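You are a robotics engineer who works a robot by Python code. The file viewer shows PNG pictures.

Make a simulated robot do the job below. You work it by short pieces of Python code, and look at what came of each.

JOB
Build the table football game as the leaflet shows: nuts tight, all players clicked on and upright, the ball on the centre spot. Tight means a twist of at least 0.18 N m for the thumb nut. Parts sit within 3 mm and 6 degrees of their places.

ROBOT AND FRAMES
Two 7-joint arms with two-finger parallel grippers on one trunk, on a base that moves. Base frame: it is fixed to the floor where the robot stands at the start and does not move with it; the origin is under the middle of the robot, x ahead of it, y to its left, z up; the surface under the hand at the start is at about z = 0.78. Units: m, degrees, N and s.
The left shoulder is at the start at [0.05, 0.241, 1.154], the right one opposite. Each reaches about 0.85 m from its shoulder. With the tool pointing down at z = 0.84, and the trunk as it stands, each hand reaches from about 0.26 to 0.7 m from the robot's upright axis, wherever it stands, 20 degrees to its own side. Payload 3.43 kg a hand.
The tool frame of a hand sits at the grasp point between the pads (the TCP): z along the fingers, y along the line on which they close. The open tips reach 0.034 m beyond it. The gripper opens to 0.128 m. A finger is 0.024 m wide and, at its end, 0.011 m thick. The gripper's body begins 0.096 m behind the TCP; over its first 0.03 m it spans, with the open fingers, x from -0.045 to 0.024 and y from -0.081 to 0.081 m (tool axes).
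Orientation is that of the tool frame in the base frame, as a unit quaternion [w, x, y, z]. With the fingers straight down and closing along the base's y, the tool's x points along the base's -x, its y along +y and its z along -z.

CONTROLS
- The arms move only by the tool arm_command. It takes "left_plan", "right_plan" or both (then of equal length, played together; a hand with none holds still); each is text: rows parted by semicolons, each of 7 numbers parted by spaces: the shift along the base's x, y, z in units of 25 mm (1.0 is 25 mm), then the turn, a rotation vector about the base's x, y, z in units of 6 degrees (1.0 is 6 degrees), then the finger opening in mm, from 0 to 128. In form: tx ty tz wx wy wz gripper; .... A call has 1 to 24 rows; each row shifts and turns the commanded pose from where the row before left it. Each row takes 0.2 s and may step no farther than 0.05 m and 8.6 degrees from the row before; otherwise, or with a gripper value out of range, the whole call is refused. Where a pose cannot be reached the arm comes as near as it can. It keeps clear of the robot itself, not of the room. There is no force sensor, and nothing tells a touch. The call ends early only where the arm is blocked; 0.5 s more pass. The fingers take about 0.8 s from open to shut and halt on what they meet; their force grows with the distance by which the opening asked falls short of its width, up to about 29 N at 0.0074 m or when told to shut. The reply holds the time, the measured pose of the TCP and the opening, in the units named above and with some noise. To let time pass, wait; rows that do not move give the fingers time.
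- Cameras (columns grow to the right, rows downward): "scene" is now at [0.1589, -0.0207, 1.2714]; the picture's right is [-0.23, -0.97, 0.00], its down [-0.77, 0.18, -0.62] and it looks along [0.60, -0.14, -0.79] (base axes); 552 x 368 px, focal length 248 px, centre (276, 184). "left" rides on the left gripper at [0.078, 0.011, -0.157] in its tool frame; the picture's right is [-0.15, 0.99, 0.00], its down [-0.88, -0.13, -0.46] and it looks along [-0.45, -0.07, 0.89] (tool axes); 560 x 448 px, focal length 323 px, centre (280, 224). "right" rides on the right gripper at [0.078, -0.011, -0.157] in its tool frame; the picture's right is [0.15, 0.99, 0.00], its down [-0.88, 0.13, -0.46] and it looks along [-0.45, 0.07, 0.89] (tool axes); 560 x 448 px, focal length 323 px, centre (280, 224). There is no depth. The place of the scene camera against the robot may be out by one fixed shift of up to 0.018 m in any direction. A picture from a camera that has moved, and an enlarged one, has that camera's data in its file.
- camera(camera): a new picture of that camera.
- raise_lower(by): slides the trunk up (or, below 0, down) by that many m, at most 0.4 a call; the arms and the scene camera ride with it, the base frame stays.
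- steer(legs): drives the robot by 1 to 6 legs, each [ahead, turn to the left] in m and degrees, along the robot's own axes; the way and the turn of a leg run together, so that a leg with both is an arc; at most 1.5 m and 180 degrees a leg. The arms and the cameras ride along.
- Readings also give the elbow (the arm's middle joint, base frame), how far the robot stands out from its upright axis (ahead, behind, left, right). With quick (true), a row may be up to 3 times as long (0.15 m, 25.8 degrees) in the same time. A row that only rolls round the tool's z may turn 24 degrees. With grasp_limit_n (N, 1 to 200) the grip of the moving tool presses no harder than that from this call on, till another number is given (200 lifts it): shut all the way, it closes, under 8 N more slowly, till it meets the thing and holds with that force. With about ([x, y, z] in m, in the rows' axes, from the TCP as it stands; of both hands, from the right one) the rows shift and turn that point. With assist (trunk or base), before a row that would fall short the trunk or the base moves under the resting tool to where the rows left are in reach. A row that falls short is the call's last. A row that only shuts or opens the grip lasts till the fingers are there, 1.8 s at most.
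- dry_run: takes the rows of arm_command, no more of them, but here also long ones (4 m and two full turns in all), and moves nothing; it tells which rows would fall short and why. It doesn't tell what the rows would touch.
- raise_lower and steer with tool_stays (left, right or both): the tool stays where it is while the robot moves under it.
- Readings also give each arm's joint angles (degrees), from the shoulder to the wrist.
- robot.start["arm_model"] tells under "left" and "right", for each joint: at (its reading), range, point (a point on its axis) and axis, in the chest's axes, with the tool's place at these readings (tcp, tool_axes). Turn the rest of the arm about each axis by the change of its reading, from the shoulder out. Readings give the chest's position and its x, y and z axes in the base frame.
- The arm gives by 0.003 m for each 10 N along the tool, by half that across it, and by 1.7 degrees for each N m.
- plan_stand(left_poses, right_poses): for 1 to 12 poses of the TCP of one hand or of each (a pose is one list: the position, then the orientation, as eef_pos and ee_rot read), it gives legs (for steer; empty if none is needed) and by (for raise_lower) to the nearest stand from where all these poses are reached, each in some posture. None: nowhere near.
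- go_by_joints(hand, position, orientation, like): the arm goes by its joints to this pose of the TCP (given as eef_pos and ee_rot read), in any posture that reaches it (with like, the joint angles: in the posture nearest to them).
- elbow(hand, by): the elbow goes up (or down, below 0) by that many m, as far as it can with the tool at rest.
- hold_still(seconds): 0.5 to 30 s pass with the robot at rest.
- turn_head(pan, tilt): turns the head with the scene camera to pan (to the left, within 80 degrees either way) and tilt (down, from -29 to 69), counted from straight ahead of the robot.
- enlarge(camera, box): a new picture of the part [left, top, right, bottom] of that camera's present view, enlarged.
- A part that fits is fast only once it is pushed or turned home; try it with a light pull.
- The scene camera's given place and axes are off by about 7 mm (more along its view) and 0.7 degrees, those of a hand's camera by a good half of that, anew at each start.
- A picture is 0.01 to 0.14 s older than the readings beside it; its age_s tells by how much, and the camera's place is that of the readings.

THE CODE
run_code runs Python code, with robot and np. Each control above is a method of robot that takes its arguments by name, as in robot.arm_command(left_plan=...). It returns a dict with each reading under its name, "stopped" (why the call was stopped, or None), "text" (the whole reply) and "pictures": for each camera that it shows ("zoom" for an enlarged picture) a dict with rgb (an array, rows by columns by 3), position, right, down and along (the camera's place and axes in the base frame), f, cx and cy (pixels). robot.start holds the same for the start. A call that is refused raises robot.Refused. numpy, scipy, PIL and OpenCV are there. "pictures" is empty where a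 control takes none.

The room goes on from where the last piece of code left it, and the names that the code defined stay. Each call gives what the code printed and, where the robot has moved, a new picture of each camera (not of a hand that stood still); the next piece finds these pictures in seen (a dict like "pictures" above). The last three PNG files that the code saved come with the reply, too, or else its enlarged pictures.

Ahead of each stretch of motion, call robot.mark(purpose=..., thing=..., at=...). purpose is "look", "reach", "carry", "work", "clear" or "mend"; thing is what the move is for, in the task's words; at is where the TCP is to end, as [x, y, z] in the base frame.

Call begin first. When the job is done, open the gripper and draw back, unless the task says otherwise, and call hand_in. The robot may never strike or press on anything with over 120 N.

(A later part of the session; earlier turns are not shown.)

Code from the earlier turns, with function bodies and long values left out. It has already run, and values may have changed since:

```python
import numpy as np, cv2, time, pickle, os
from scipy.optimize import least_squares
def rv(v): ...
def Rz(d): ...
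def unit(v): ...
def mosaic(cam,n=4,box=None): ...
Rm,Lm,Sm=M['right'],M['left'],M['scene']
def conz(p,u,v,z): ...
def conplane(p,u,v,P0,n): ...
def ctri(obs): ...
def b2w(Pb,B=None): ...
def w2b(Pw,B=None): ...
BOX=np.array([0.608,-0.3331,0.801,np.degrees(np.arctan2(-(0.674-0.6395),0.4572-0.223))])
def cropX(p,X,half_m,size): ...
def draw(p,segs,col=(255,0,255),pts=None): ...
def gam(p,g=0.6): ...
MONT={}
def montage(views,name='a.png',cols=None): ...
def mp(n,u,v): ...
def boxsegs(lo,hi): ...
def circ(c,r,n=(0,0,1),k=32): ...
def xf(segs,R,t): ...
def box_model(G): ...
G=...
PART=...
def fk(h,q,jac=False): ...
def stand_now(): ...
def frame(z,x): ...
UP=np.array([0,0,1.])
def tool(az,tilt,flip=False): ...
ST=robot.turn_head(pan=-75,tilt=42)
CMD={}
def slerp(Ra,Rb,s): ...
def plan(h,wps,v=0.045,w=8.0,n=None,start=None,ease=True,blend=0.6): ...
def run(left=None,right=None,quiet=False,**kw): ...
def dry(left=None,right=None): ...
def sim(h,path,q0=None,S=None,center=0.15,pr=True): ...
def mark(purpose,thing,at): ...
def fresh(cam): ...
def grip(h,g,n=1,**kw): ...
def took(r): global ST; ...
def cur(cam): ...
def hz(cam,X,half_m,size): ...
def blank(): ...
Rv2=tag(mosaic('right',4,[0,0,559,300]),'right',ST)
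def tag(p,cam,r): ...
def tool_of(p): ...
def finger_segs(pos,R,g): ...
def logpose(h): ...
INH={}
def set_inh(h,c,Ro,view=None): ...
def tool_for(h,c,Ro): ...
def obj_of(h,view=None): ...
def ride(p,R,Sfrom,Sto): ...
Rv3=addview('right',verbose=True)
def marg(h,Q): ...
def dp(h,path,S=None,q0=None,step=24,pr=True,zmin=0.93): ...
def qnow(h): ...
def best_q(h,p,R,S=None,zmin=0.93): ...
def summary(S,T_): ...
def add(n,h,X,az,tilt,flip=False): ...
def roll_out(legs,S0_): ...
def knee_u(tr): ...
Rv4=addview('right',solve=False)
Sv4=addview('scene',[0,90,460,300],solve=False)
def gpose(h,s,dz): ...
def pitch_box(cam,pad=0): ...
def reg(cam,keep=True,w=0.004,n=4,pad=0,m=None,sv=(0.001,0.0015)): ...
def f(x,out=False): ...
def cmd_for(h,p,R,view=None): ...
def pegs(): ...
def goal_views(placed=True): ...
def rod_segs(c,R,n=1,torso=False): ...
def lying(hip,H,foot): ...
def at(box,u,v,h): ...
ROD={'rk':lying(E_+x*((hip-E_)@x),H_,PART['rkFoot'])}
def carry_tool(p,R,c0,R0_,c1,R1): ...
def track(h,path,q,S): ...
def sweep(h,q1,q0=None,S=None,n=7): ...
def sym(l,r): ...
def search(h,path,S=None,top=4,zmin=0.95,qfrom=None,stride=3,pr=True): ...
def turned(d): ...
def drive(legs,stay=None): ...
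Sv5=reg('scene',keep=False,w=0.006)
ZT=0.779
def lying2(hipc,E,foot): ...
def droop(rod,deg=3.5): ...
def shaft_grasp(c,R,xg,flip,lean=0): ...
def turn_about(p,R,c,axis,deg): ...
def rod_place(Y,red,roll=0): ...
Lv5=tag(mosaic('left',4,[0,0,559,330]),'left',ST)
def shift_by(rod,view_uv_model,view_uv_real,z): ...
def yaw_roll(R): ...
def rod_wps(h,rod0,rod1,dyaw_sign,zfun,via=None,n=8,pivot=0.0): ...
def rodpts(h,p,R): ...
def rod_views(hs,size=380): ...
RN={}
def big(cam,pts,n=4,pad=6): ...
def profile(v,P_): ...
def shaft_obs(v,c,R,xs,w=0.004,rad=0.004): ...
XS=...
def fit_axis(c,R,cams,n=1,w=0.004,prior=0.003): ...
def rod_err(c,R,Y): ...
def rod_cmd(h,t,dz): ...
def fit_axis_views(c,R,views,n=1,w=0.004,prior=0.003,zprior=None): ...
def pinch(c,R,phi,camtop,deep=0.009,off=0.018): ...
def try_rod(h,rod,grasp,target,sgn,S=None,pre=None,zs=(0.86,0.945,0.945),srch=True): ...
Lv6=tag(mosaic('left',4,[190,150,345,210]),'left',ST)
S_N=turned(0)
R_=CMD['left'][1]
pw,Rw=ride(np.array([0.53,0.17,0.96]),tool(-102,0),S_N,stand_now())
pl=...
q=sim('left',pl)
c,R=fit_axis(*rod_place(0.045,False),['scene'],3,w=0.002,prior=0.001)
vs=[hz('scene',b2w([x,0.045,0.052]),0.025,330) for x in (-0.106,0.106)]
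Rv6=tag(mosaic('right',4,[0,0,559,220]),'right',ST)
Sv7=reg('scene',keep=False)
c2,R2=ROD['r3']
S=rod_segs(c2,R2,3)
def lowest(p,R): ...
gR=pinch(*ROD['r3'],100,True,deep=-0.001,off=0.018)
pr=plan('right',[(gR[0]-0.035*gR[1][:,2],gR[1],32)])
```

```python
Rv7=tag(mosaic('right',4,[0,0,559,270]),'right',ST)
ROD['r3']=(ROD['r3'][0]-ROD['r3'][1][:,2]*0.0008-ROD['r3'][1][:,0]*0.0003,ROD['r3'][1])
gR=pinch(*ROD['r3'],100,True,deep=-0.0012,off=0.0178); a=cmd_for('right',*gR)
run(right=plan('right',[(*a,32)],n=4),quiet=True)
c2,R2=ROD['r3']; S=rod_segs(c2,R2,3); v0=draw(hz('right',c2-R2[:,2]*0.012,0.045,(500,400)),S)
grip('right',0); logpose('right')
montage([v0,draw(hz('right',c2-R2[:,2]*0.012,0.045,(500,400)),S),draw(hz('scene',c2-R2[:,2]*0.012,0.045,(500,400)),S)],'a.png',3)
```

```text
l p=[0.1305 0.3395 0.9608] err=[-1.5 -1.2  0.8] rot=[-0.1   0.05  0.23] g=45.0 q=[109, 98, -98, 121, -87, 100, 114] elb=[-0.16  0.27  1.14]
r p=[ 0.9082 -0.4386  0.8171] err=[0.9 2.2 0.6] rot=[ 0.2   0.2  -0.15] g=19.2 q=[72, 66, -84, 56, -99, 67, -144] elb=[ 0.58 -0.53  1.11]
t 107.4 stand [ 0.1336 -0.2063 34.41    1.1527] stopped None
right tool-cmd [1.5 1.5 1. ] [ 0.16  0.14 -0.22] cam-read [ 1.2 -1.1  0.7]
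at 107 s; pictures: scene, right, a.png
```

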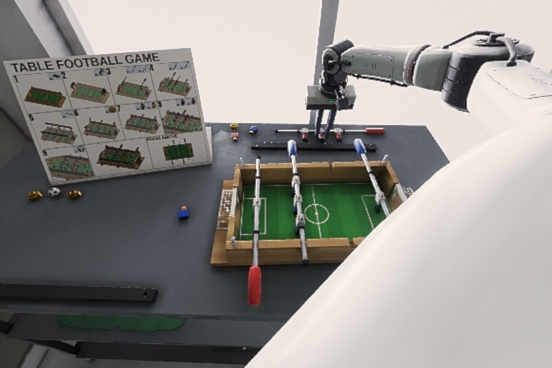

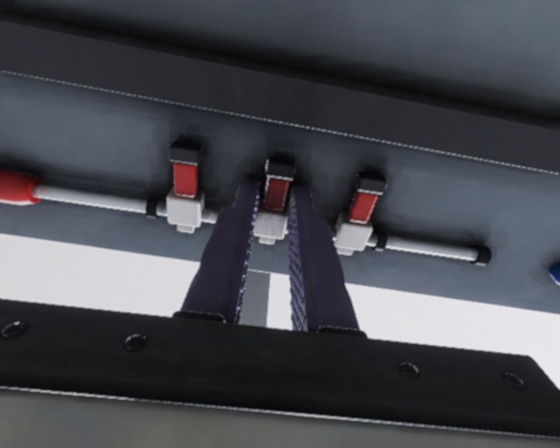

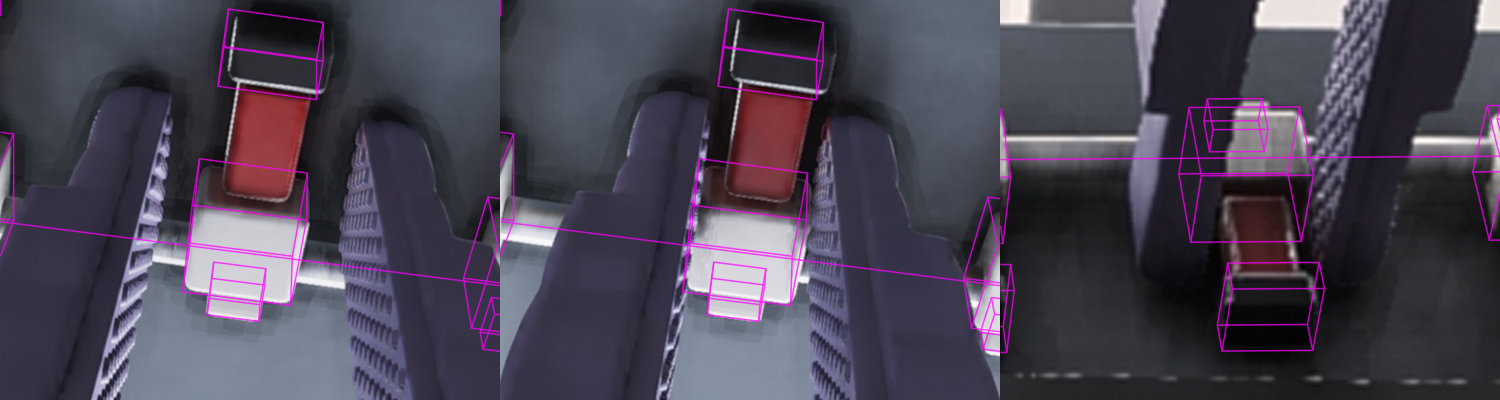

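```python
set_inh('right',ROD['r3'][0]+[0,0.0003,0],ROD['r3'][1]); RN['right']=3
v=fresh('left'); S_=stand_now(); Rc=Rz(S_[2]); oc=np.array([S_[0],S_[1],0])
for u,w in ((82,319),(48,335),(110,300),(150,272),(188,186)):
    print((u,w),[np.round(Rc.T@(conplane(v,u,w,oc+Rc@[0,y,0],Rc[:,1])-oc),2).tolist() for y in (0.18,0.22,0.26)])
tR3=rod_place(-0.045,True,-90); print('handle end in chest frame',Rc.T@(tR3[0]+tR3[1][:,0]*0.211-oc))
v=cur('scene')
for u,w in ((250,365),(330,268),(400,205),(450,160)): print([np.round(Rc.T@(conz(v,u*v['f']/247.6,w*v['f']/247.6,z)-oc),2).tolist() for z in (1.2,1.1,1.0)])
blank()
```

```text
(82, 319) [[-0.08, 0.18, 0.69], [-0.03, 0.22, 0.74], [0.01, 0.26, 0.79]]
(48, 335) [[-0.12, 0.18, 0.72], [-0.07, 0.22, 0.77], [-0.02, 0.26, 0.81]]
(110, 300) [[-0.05, 0.18, 0.64], [-0.01, 0.22, 0.7], [0.04, 0.26, 0.75]]
(150, 272) [[-0.0, 0.18, 0.57], [0.04, 0.22, 0.63], [0.07, 0.26, 0.69]]
(188, 186) [[-0.06, 0.18, 0.03], [-0.01, 0.22, 0.15], [0.03, 0.26, 0.28]]
handle end in chest frame [ 0.1351 -0.2602  0.8462]
[[0.15, -0.07, 1.2], [0.16, -0.07, 1.1], [0.18, -0.07, 1.0]]
[[0.15, -0.09, 1.2], [0.17, -0.14, 1.1], [0.18, -0.19, 1.0]]
[[0.15, -0.13, 1.2], [0.16, -0.23, 1.1], [0.17, -0.33, 1.0]]
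[[0.14, -0.16, 1.2], [0.15, -0.31, 1.1], [0.16, -0.47, 1.0]]
at 107 s; pictures: z.png
```

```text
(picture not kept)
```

```python
zh=tR3[0][2]+0.04
wr=[(CMD['right'][0]+[-0.005,0,0.06],None)]+rod_wps('right',ROD['r3'],tR3,-1,lambda s:np.interp(s,[0,0.25,0.85,1],[0.86,0.91,0.91,zh]))
pr=plan('right',wr); sim('right',pr); dry(right=pr)
mark('carry','red three-man rod',tool_for('right',*tR3)[0])
run(right=pr)
reg('right',keep=False)
c,R=fit_axis(*obj_of('right'),['scene','right'],3); print(rod_err(c,R,-0.045)); set_inh('right',c,R)
rod_views(['right'])
```

```text
sim right n=14 end=[81, 84, -81, 127, -91, 101, -4] margin=12@10 err=0.1 jump=12 elbz=1.12
DRY every row is in reach
l p=[0.1305 0.3394 0.9608] err=[-1.5 -1.3  0.8] rot=[-0.1   0.05  0.23] g=45.0 q=[109, 98, -98, 121, -87, 100, 114] elb=[-0.16  0.27  1.14]
r p=[ 0.607  -0.3501  0.9191] err=[2.  2.6 0.8] rot=[ 0.08 -0.14 -0.28] g=19.1 q=[77, 83, -77, 126, -91, 101, -4] elb=[ 0.53 -0.6   1.14]
t 110.7 stand [ 0.1336 -0.2064 34.4147  1.1527] stopped None
right reg n 126 of 126 med 0.058 dv [-0.52  0.1  -0.19 -2.06  0.2  -1.47]
  axis fit [ -1.5  -1.4   3.4 -18.7] {'scene': (16, 21), 'right': (28, 31)}
{'near': [7.1, 42.1], 'far': [1.5, 43.2], 'X': np.float64(0.5), 'roll': np.float64(-90.0)}
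at 111 s; pictures: scene, right, a.png
```

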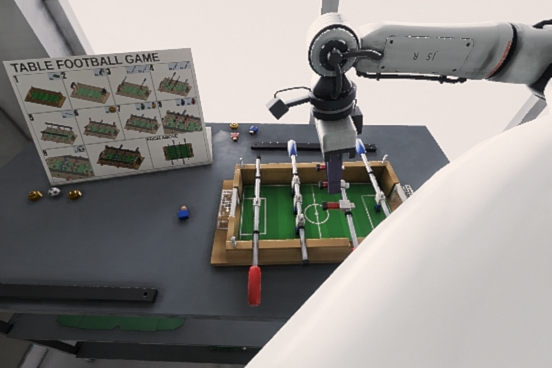

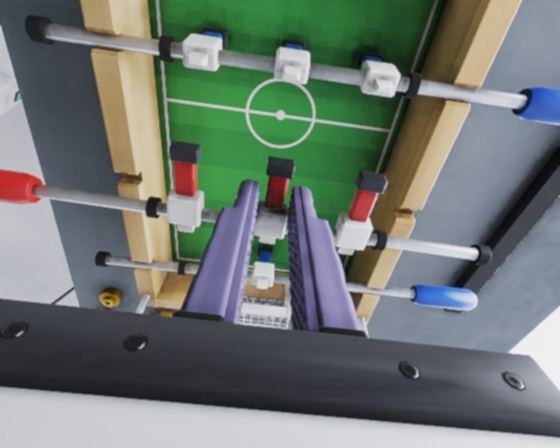

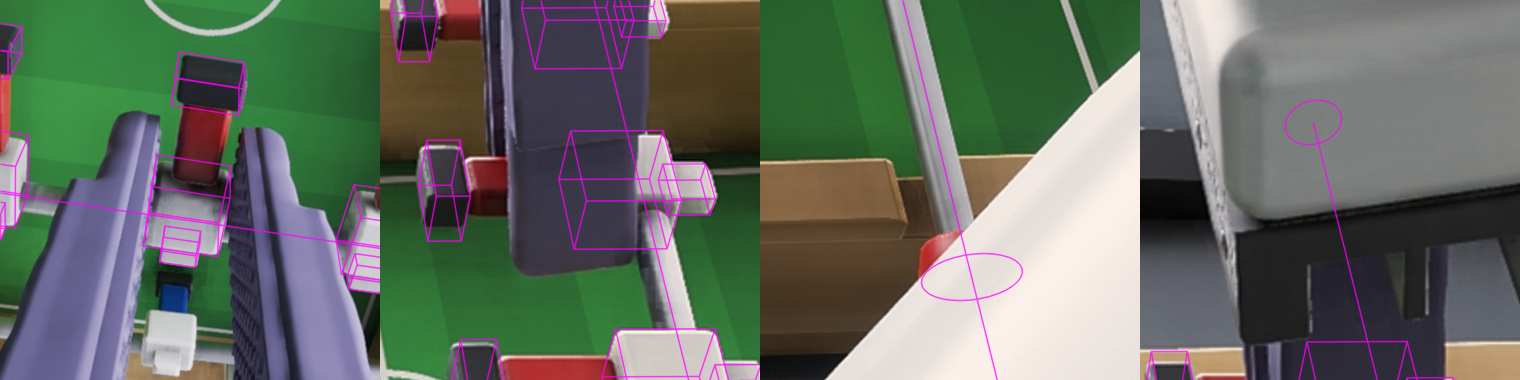

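```python
def fit_axis(c,R,cams,n=1,w=0.004,prior=(0.0012,0.005)):
    pts=[c+R[:,0]*x for x in np.linspace(-0.14,0.14,15)]; views=[m for m in (big(cm,pts) for cm in cams) if m is not None]; c0,R0_=c,R; d=np.zeros(4)
    for it in range(2):
        ob=[o for v in views for o in shaft_obs(v,c,R,XS[n],w if it==0 else 0.0012)]
        raw=lambda d:np.array([(c0+R0_@[x,d[0]+d[2]*x,d[1]+d[3]*x]-X)@nn for x,v,X,nn in ob])
        def f(d):
            e=raw(d)/0.0003; return np.r_[np.sign(e)*np.sqrt(np.log1p(e*e/2)*2)*0.45,d[:2]/prior[0],d[2:]/prior[1]]
        d=least_squares(lambda d:np.r_[raw(d)/0.001,d[:2]/prior[0],d[2:]/prior[1]],d,x_scale=0.001,loss='soft_l1').x; d=least_squares(f,d,x_scale=0.001).x
        c=c0+R0_@[0,d[0],d[1]]; R=R0_@rv([0,-d[3],d[2]])
    e=np.abs(raw(d)); print('  axis fit',np.round(d*1000,1),{v['cam']:(int(sum((o[1] is v) and ee<0.0004 for o,ee in zip(ob,e))),sum(o[1] is v for o in ob)) for v in views})
    return c,R
t_,Rr=INH['right']; y=np.array([0,np.sign(Rr[1,0]),0.]); z=unit(Rr[:,2]*[1,0,1]); INH['right']=(t_,np.stack([y,np.cross(z,y),z],1))
print(rod_err(*obj_of('right'),-0.045)); c,R=fit_axis(*obj_of('right'),['scene','right'],3); print(rod_err(c,R,-0.045)); set_inh('right',c,R)
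run(right=plan('right',[rod_cmd('right',tR3,0.008)],n=4),quiet=True)
reg('right',keep=False)
print(rod_err(*obj_of('right'),-0.045)); c,R=fit_axis(*obj_of('right'),['scene','right'],3,w=0.002); print(rod_err(c,R,-0.045)); set_inh('right',c,R)
S=box_model(G)+rod_segs(c,R,3)
montage([draw(hz(cm,b2w([x,-0.045,0.052]),0.025,380),S) for cm in ('scene','right') for x in (-0.106,0.106)],'a.png',4)
```

```text
{'near': [5.3, 42.9], 'far': [3.3, 42.4], 'X': np.float64(0.5), 'roll': np.float64(-90.0)}
  axis fit [ -0.2  -0.2   8.9 -14.6] {'scene': (16, 21), 'right': (28, 30)}
{'near': [7.1, 42.2], 'far': [1.9, 43.5], 'X': np.float64(0.5), 'roll': np.float64(-90.0)}
right reg n 145 of 145 med 0.062 dv [ 0.76  0.18 -1.09 -3.18  0.23 -0.57]
{'near': [-0.2, 6.2], 'far': [0.1, 6.9], 'X': np.float64(0.4), 'roll': np.float64(-89.8)}
  axis fit [-0.2 -0.1  0.1 -1. ] {'scene': (13, 17), 'right': (27, 31)}
{'near': [0.1, 6.4], 'far': [0.1, 7.2], 'X': np.float64(0.4), 'roll': np.float64(-89.8)}
at 112 s; pictures: scene, right, a.png
```

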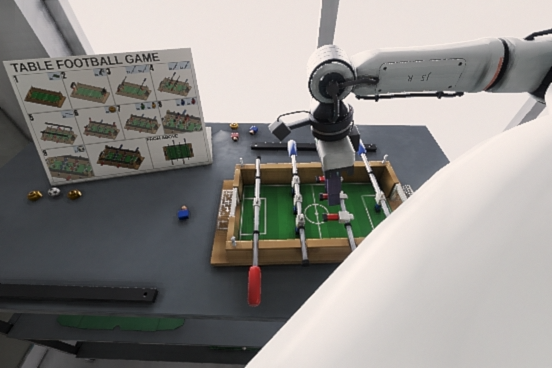

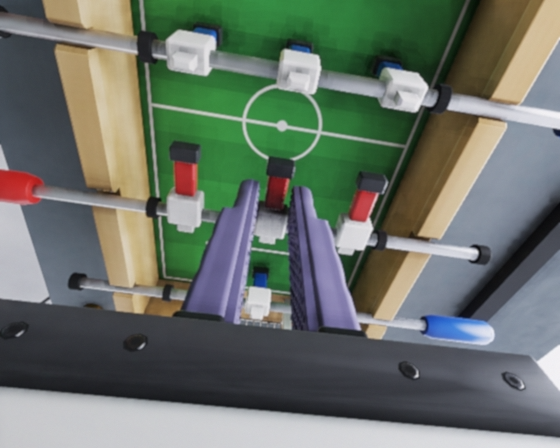

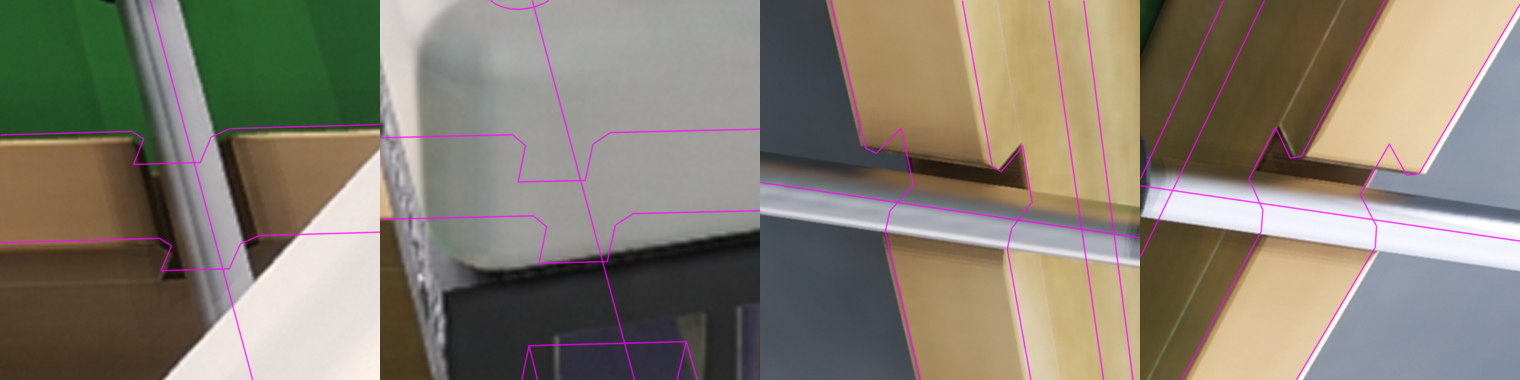

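```python
a=rod_cmd('right',tR3,0.0005)
run(right=plan('right',[a],n=3,ease=False,blend=0),quiet=True)
mark('clear','red three-man rod',CMD['right'][0]+[0,0,0.07])
run(right=[(*CMD['right'][:2],33)]*3,quiet=True)
h1=conz(Rv6,524*4,96*4,ZT+0.0135); h2=conz(Rv6,133*4,22*4,ZT+0.0135); print(h1,h2,np.linalg.norm(h1-h2))
montage([gam(x) for x in [cropX(Rv6,h1,0.025,300),cropX(Rv6,h2,0.025,300),cropX(Rv7,h2,0.025,300),hz('scene',h1,0.025,300),cropX(Sm,h1,0.025,300),cropX(Sm,h2,0.025,300)]]+[hz('right',b2w([0,-0.045,0.04]),0.09,300),hz('scene',b2w([0,-0.045,0.04]),0.09,300)],'a.png',4)
```

```text
[ 0.8964 -0.2234  0.7925] [ 0.823  -0.5665  0.7925] 0.3507969274039204
at 114 s; pictures: scene, right, a.png
```

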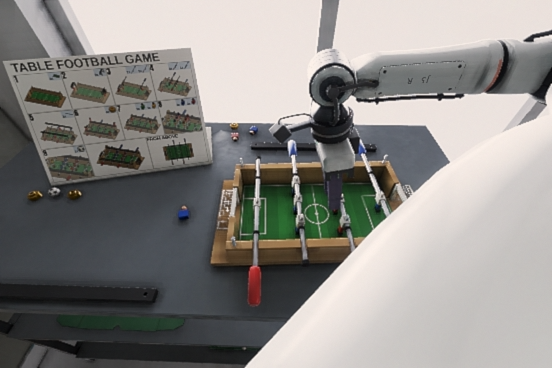

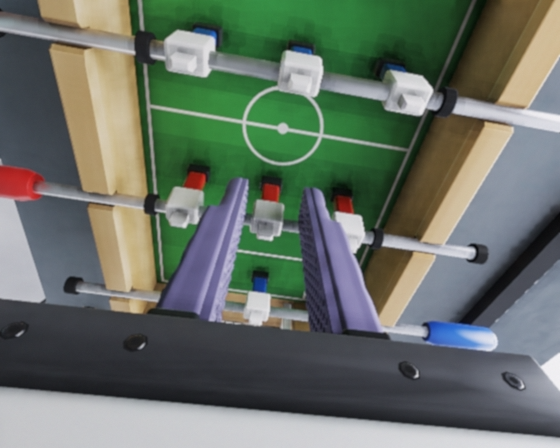

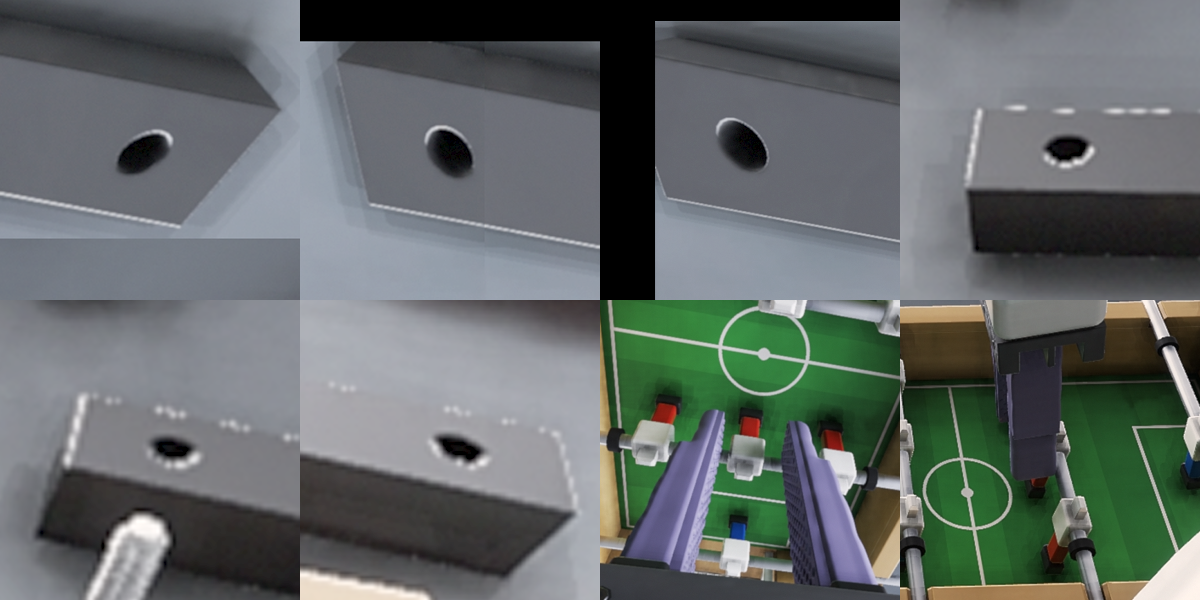

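```python
MA=MONT['a']
H1,e=ctri([mp(MA,145,152),mp(MA,1069,150),mp(MA,174,452)]); print(H1,e,conz(*mp(MA,145,152),0.7925),conz(*mp(MA,1069,150),0.7925),conz(*mp(MA,174,452),0.7925))
H2,e=ctri([mp(MA,449,152),mp(MA,742,145),mp(MA,459,450)]); print(H2,e,conz(*mp(MA,449,152),0.7925),conz(*mp(MA,742,145),0.7925),conz(*mp(MA,459,450),0.7925),np.linalg.norm(H1-H2))
def stud(sx,sy,z=None): return b2w([sx*G['sx'],sy*G['sy'],G['sh'] if z is None else z])
L_=[(Rv2,-1,1),(Sv5,-1,1),(Sv4,-1,1),(Rv3,-1,1),(Rv4,-1,-1),(Sv5,-1,-1),(Sv4,-1,-1),(Sv4,1,-1),(Sv5,1,-1),(Sv5,1,1),(Sv7,1,1),(Sv7,1,-1)]
montage([draw(cropX(v,stud(a,b,0.069),0.018,300),[circ(stud(a,b,0.0545),0.003),circ(stud(a,b,0.080),0.003)]) for v,a,b in L_],'a.png',4)
```

```text
[ 0.895  -0.2259  0.7945] [0.52, 1.21, 1.16] [ 0.8968 -0.224   0.7925] [ 0.8959 -0.2265  0.7925] [ 0.8966 -0.2273  0.7925]
[ 0.822  -0.5657  0.7948] [0.45, 0.17, 1.29] [ 0.8233 -0.5667  0.7925] [ 0.8222 -0.5674  0.7925] [ 0.8232 -0.5679  0.7925] 0.3475068468223327
at 114 s; pictures: a.png
```

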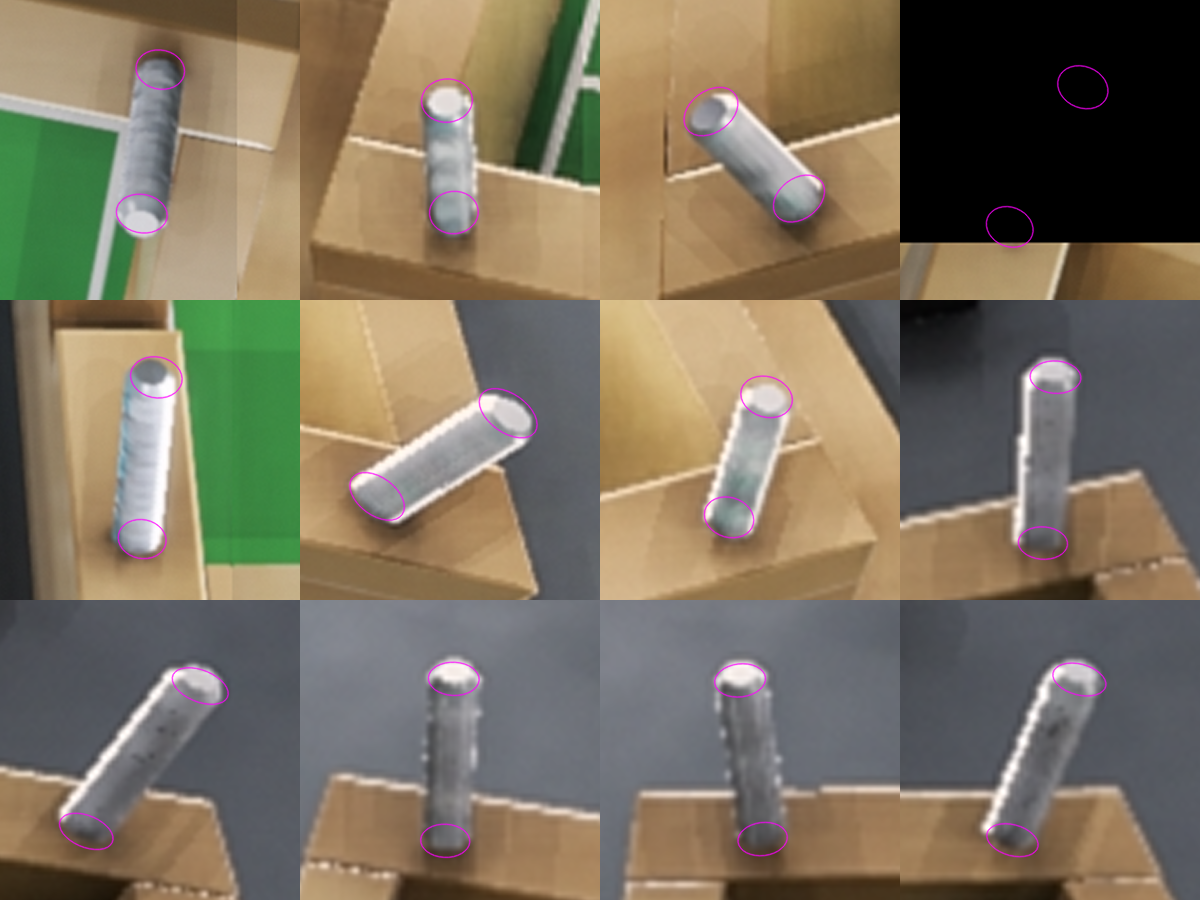

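```python
G.update(sx=0.1066,sh=0.0803)
RAIL=dict(L=0.1895,w=0.0108,t=0.0138,hs=0.174,hr=0.0035)
# rail frame: origin in the middle of the top face, y along the rail (to the left), z up
def rail_pose(Ha,Hb):
    y=unit((Ha-Hb)*[1,1,0]); c=(Ha+Hb)/2; c[2]=ZT+RAIL['t']; return c,np.stack([np.cross(y,UP),y,UP],1)
def rail_segs(c,R): return xf(boxsegs([-RAIL['w'],-RAIL['L'],-RAIL['t']],[RAIL['w'],RAIL['L'],0])+[circ([0,s*RAIL['hs'],0],RAIL['hr']) for s in (1,-1)],R,c)
def rail_place(s): return b2w([s*G['sx'],0,G['H']+RAIL['t']]),Rz(BOX[3])
RL2=rail_pose(np.array([0.8961,-0.2264,0.]),np.array([0.8228,-0.567,0.]))
def rail_grasp(c,R): return c+[0,0,-RAIL['t']+0.003+0.034],frame(-UP,R[:,1])
gR=rail_grasp(*RL2)
pr=plan('right',[(CMD['right'][0]-0.045*CMD['right'][1][:,2]-CMD['right'][1][:,0]*-0.002,None),(np.array([0.75,-0.38,0.935]),gR[1],40),(gR[0]+[0,0,0.075],gR[1],40),(gR[0]+[0,0,0.025],gR[1],40)])
q=sim('right',pr+plan('right',[gR],start=pr[-1])); dry(right=pr)
mark('reach','far rail',gR[0])
run(right=pr)
c,R=RL2; S=rail_segs(c,R); reg('scene',keep=False)
montage([gam(draw(x,S),0.7) for x in [hz('right',c+R[:,1]*0.05,0.07,450),hz('scene',c+R[:,1]*0.16,0.035,450),hz('scene',c-R[:,1]*0.16,0.035,450)]],'a.png',3)
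```

```text
sim right n=12 end=[70, 63, -77, 56, -94, 81, -51] margin=15@1 err=0.2 jump=12 elbz=1.10
DRY every row is in reach
l p=[0.1304 0.3395 0.9607] err=[-1.6 -1.2  0.7] rot=[-0.1   0.05  0.23] g=45.0 q=[109, 98, -98, 121, -87, 100, 114] elb=[-0.16  0.27  1.14]
r p=[ 0.86   -0.3955  0.841 ] err=[ 0.5  1.2 -0. ] rot=[ 0.07 -0.09 -0.2 ] g=39.4 q=[73, 63, -77, 57, -95, 84, -51] elb=[ 0.59 -0.51  1.11]
t 116.3 stand [ 0.1336 -0.2063 34.4147  1.153 ] stopped None
scene reg n 206 of 206 med 0.067 dv [ 0.45 -0.02 -0.06 -0.25 -0.14 -0.14]
at 116 s; pictures: scene, right, a.png
```

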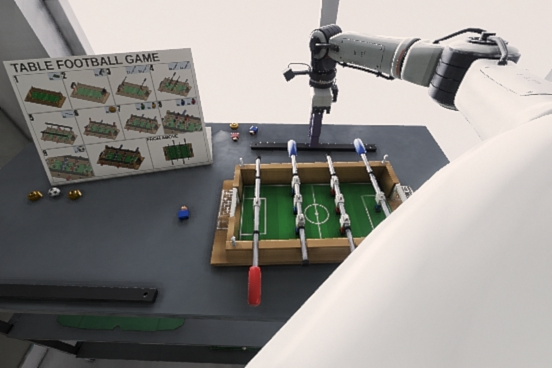

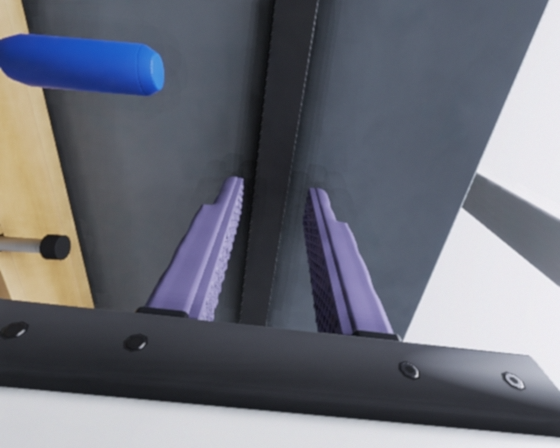

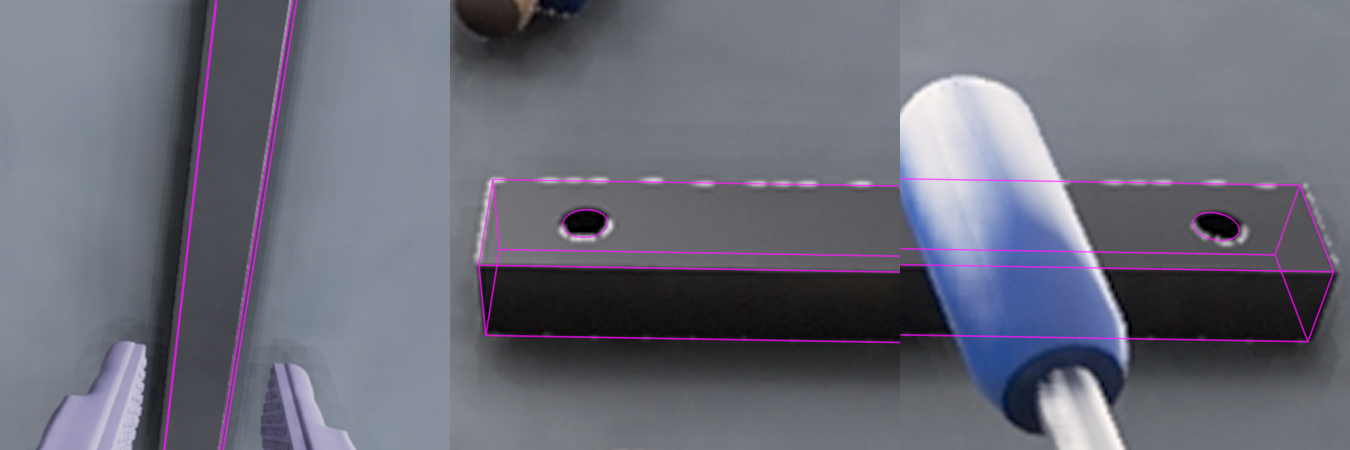

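```python
a=cmd_for('right',gR[0]-RL2[1][:,0]*0.001,gR[1])
run(right=plan('right',[(*a,38)],n=3),quiet=True)
grip('right',0); logpose('right')
montage([gam(draw(x,S),0.7) for x in [hz('right',c+R[:,1]*0.04,0.07,450),hz('scene',c+R[:,1]*0.16,0.035,450),hz('scene',c-R[:,1]*0.16,0.035,450)]]+[gam(draw(hz('scene',c,0.035,450),finger_segs(*tool_of(cur('right')),0.0215)),0.7)],'a.png',2)
```

```text
l p=[0.1305 0.3395 0.9608] err=[-1.5 -1.2  0.8] rot=[-0.1   0.05  0.23] g=45.0 q=[109, 98, -98, 121, -87, 100, 114] elb=[-0.16  0.27  1.14]
r p=[ 0.8596 -0.3936  0.8151] err=[ 1.5  3.8 -0.4] rot=[ 0.13 -0.2  -0.42] g=21.4 q=[70, 62, -77, 55, -95, 81, -51] elb=[ 0.59 -0.51  1.1 ]
t 118.1 stand [ 0.1336 -0.2063 34.4147  1.153 ] stopped None
right tool-cmd [ 0.7  2.7 -0.7] [ 0.12 -0.17 -0.49] cam-read [-1.3 -2.1 -0.6]
at 118 s; pictures: scene, right, a.png
```

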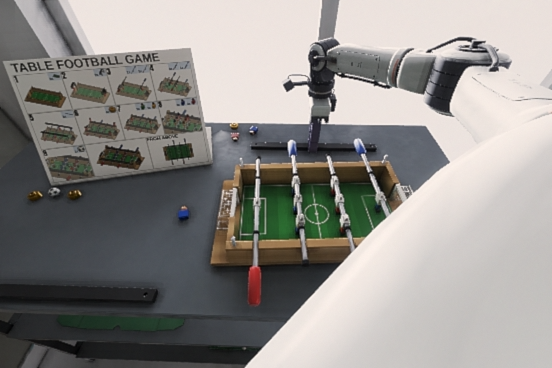

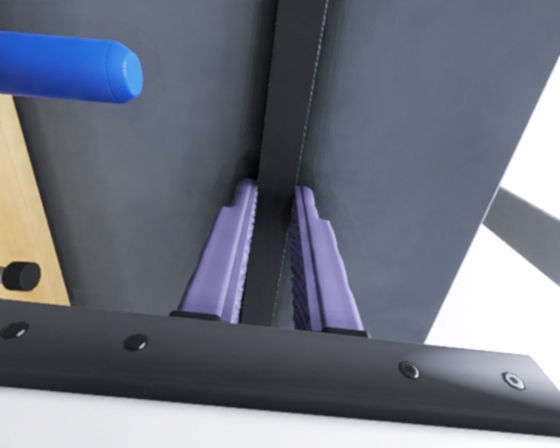

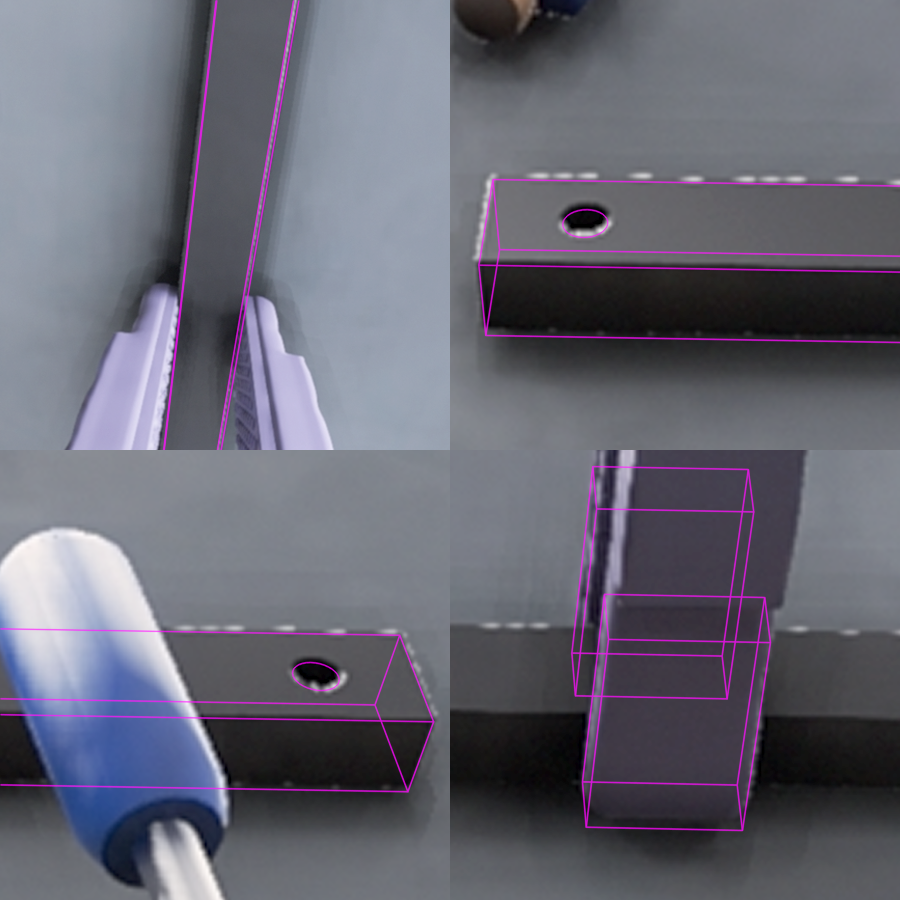

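```python
def snap_rail(h):
    t_,Rr=INH[h]; y=np.array([np.sign(Rr[0,1]),0,0.]); z=unit(Rr[:,2]*[1,0,1]); y=unit(y-z*(y@z)); INH[h]=(t_*[1,0,1],np.stack([np.cross(y,z),y,z],1))
set_inh('right',RL2[0]+RL2[1][:,1]*0.0003,RL2[1]); print(INH['right']); snap_rail('right')
def rail_tool(h,s,dz): c,R=rail_place(s); return tool_for(h,c+[0,0,dz],R)
HOV=G['sh']-G['H']+0.004
a=rail_tool('right',1,HOV)
pr=plan('right',[(CMD['right'][0]+[0,0,0.095],None),(a[0]+[0.03,0,0.015],a[1]),(a[0]+[0,0,0.012],a[1]),a],v=0.035,blend=0.4); sim('right',pr)
mark('carry','far rail',rail_tool('right',1,0)[0])
run(right=pr)
def rail_views(h,s):
    c,R=obj_of(h); S=rail_segs(c,R); B=[circ(stud(s,y,z),0.003) for y in (1,-1) for z in (0.0545,0.0803)]+[np.array([stud(s,y),stud(s,y,0.11)]) for y in (1,-1)]
    montage([gam(draw(draw(x,S),B,(0,255,255)),0.7) for x in [hz(h,c+R[:,1]*0.03,0.07,480),hz('scene',c+R[:,1]*0.172-[0,0,0.012],0.025,480),hz('scene',c-R[:,1]*0.172-[0,0,0.012],0.025,480)]],'a.png',3)
def rail_err(c,R,s): return [np.round((w2b(c+R@[0,y*RAIL['hs'],-RAIL['t']])-[s*G['sx'],y*G['sy'],G['H']])*1000,1).tolist() for y in (1,-1)]
reg('right',keep=False); reg('scene',keep=False); print(rail_err(*obj_of('right'),1)); rail_views('right',1)
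```

```text
(array([-0.0016,  0.0011,  0.022 ]), array([[ 0.0045,  1.    ,  0.0013],
       [ 1.    , -0.0045,  0.0008],
       [ 0.0008,  0.0013, -1.    ]]))
sim right n=9 end=[76, 81, -75, 105, -92, 92, -23] margin=20@6 err=0.0 jump=10 elbz=1.11
l p=[0.1307 0.3394 0.9608] err=[-1.3 -1.3  0.8] rot=[-0.   -0.    0.23] g=45.0 q=[109, 98, -98, 121, -87, 100, 114] elb=[-0.16  0.27  1.14]
r p=[ 0.7156 -0.3447  0.9145] err=[ 2.5  1.7 -1.8] rot=[-0.02 -0.4  -0.44] g=21.4 q=[75, 81, -73, 105, -92, 92, -23] elb=[ 0.54 -0.59  1.14]
t 120.3 stand [ 0.1338 -0.2064 34.4147  1.153 ] stopped None
right reg n 174 of 174 med 0.056 dv [ 0.06  0.02  0.56 -2.16 -1.5  -0.33]
scene reg n 204 of 204 med 0.066 dv [ 0.43 -0.07 -0.05 -0.25 -0.16 -0.18]
[[3.0, 0.9, 29.1], [-0.2, 0.9, 30.1]]
at 120 s; pictures: scene, right, a.png
```

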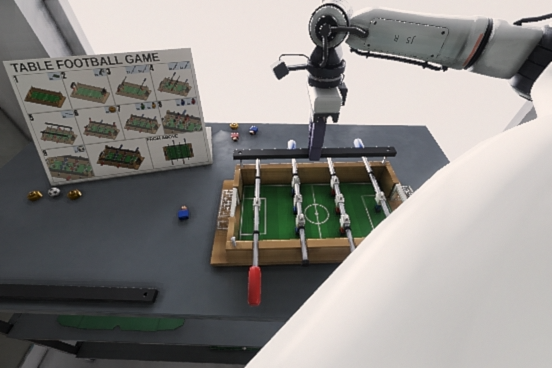

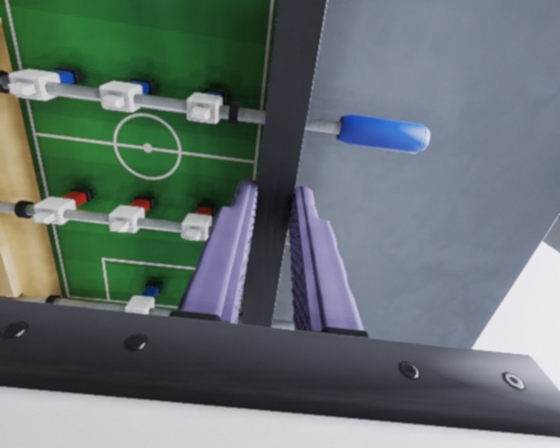

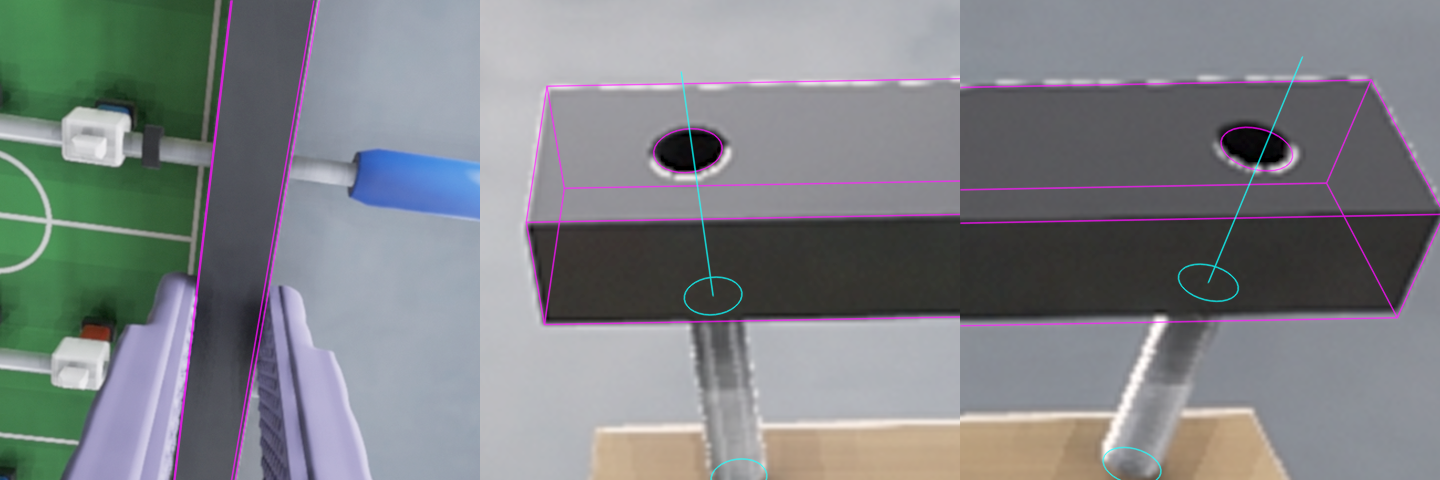

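```python
def rail_cmd(h,s,dz): return cmd_for(h,*rail_tool(h,s,dz))
a=rail_cmd('right',1,HOV-0.003)
run(right=[(*a,0)]*2,quiet=True)
reg('right',keep=False); logpose('right'); print(rail_err(*obj_of('right'),1)); blank()
```

```text
right reg n 150 of 150 med 0.077 dv [-0.4   0.59  0.35 -1.81 -0.53  0.95]
right tool-cmd [ 1.4  2.  -0.3] [-0.31 -0.08 -0.17] cam-read [-1.3  0.5  1. ]
[[-1.4, 1.1, 26.3], [0.8, 1.1, 27.1]]
at 121 s; pictures: scene, z.png
```

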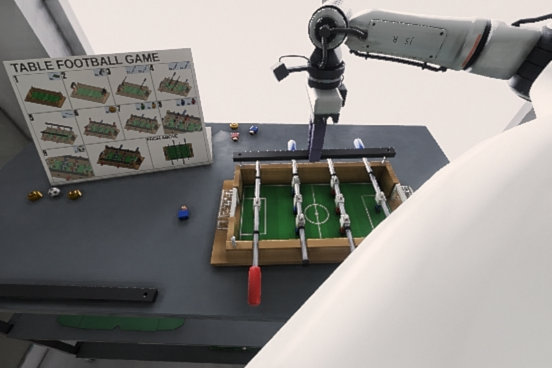

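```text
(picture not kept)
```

```python
a=rail_cmd('right',1,HOV-0.004); a=(a[0],slerp(CMD['right'][1],a[1],0.7))
run(right=[(a[0]+[0,0,0.0005],a[1],0),(a[0]-[0,0,0.001],a[1],0),(a[0]-[0,0,0.003],a[1],0),(a[0]-[0,0,0.005],a[1],0)],quiet=True)
reg('right',keep=False); reg('scene',keep=False); logpose('right'); print(rail_err(*obj_of('right'),1)); rail_views('right',1)
```

```text
right reg n 148 of 148 med 0.077 dv [-0.06  0.33  0.6  -1.98 -1.63  0.03]
scene reg n 202 of 202 med 0.072 dv [ 0.37 -0.02 -0.   -0.26 -0.18 -0.11]
right tool-cmd [1.4 1.6 0.4] [-0.15 -0.16 -0.26] cam-read [-0.9 -1.3  1. ]
[[-0.0, -0.4, 21.9], [0.1, -0.4, 21.1]]
at 122 s; pictures: scene, right, a.png
```

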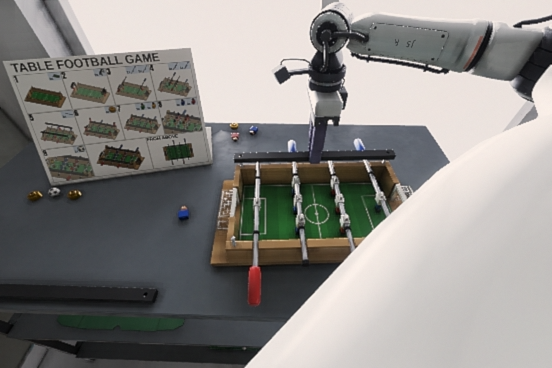

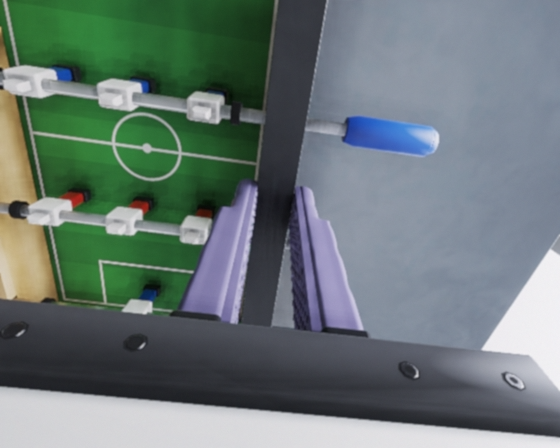

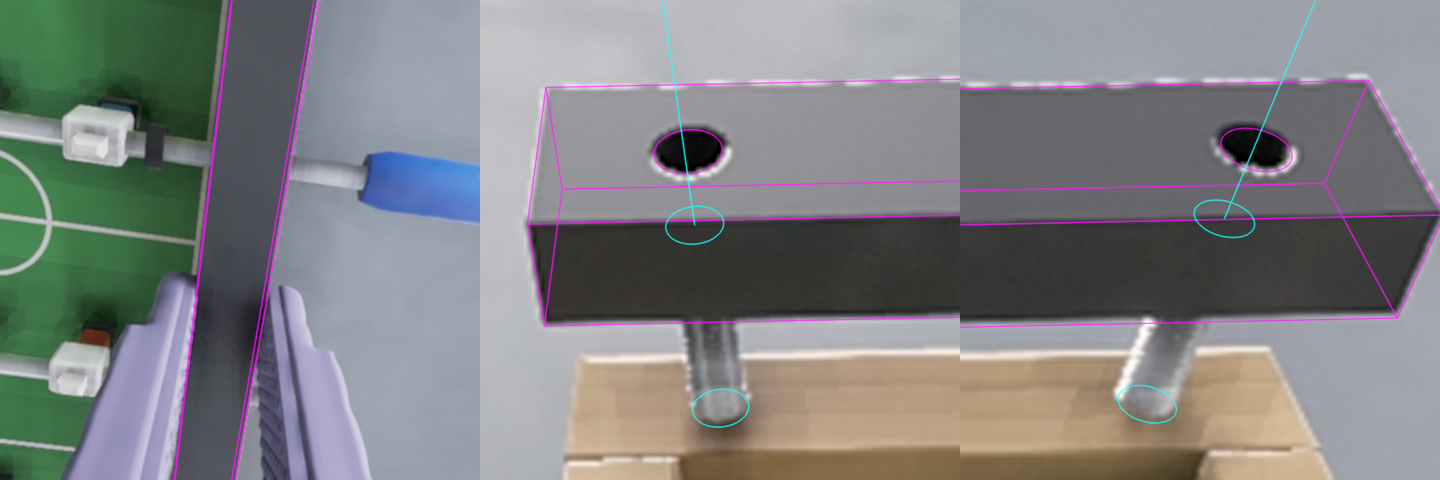

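```python
p=CMD['right'][0]+[0,0.0003,0]
run(right=plan('right',[(p-[0,0,0.0218],None)],n=5),quiet=True)
reg('right',keep=False); print(rail_err(*obj_of('right'),1))
mark('clear','far rail',CMD['right'][0]+[0,0,0.06])
run(right=[(*CMD['right'][:2],36)]*3,quiet=True)
reg('scene',keep=False)
S=rail_segs(*rail_place(1)); N3=conz(Rv6,519*4,186*4,ZT+0.012); print(N3)
montage([gam(draw(hz('scene',stud(1,y,0.066),0.025,380),S),0.7) for y in (1,-1)]+[cropX(Rv6,N3,0.022,380),hz('scene',N3,0.022,380),
  cropX(Lv5,PART['nut2'],0.022,380),cropX(Lv6,PART['nut2'],0.022,380),cropX(Lv5,PART['nut1'],0.022,380),cropX(Sv4,PART['nut4'],0.022,380)],'a.png',4)
```

```text
right reg n 138 of 138 med 0.071 dv [ 0.22  0.12  0.41 -2.73 -1.49 -0.07]
[[0.3, -0.4, 0.4], [0.4, -0.4, 0.6]]
scene reg n 206 of 207 med 0.071 dv [ 0.46 -0.03 -0.05 -0.23 -0.13 -0.09]
[ 1.0156 -0.1672  0.791 ]
at 124 s; pictures: scene, right, a.png
```

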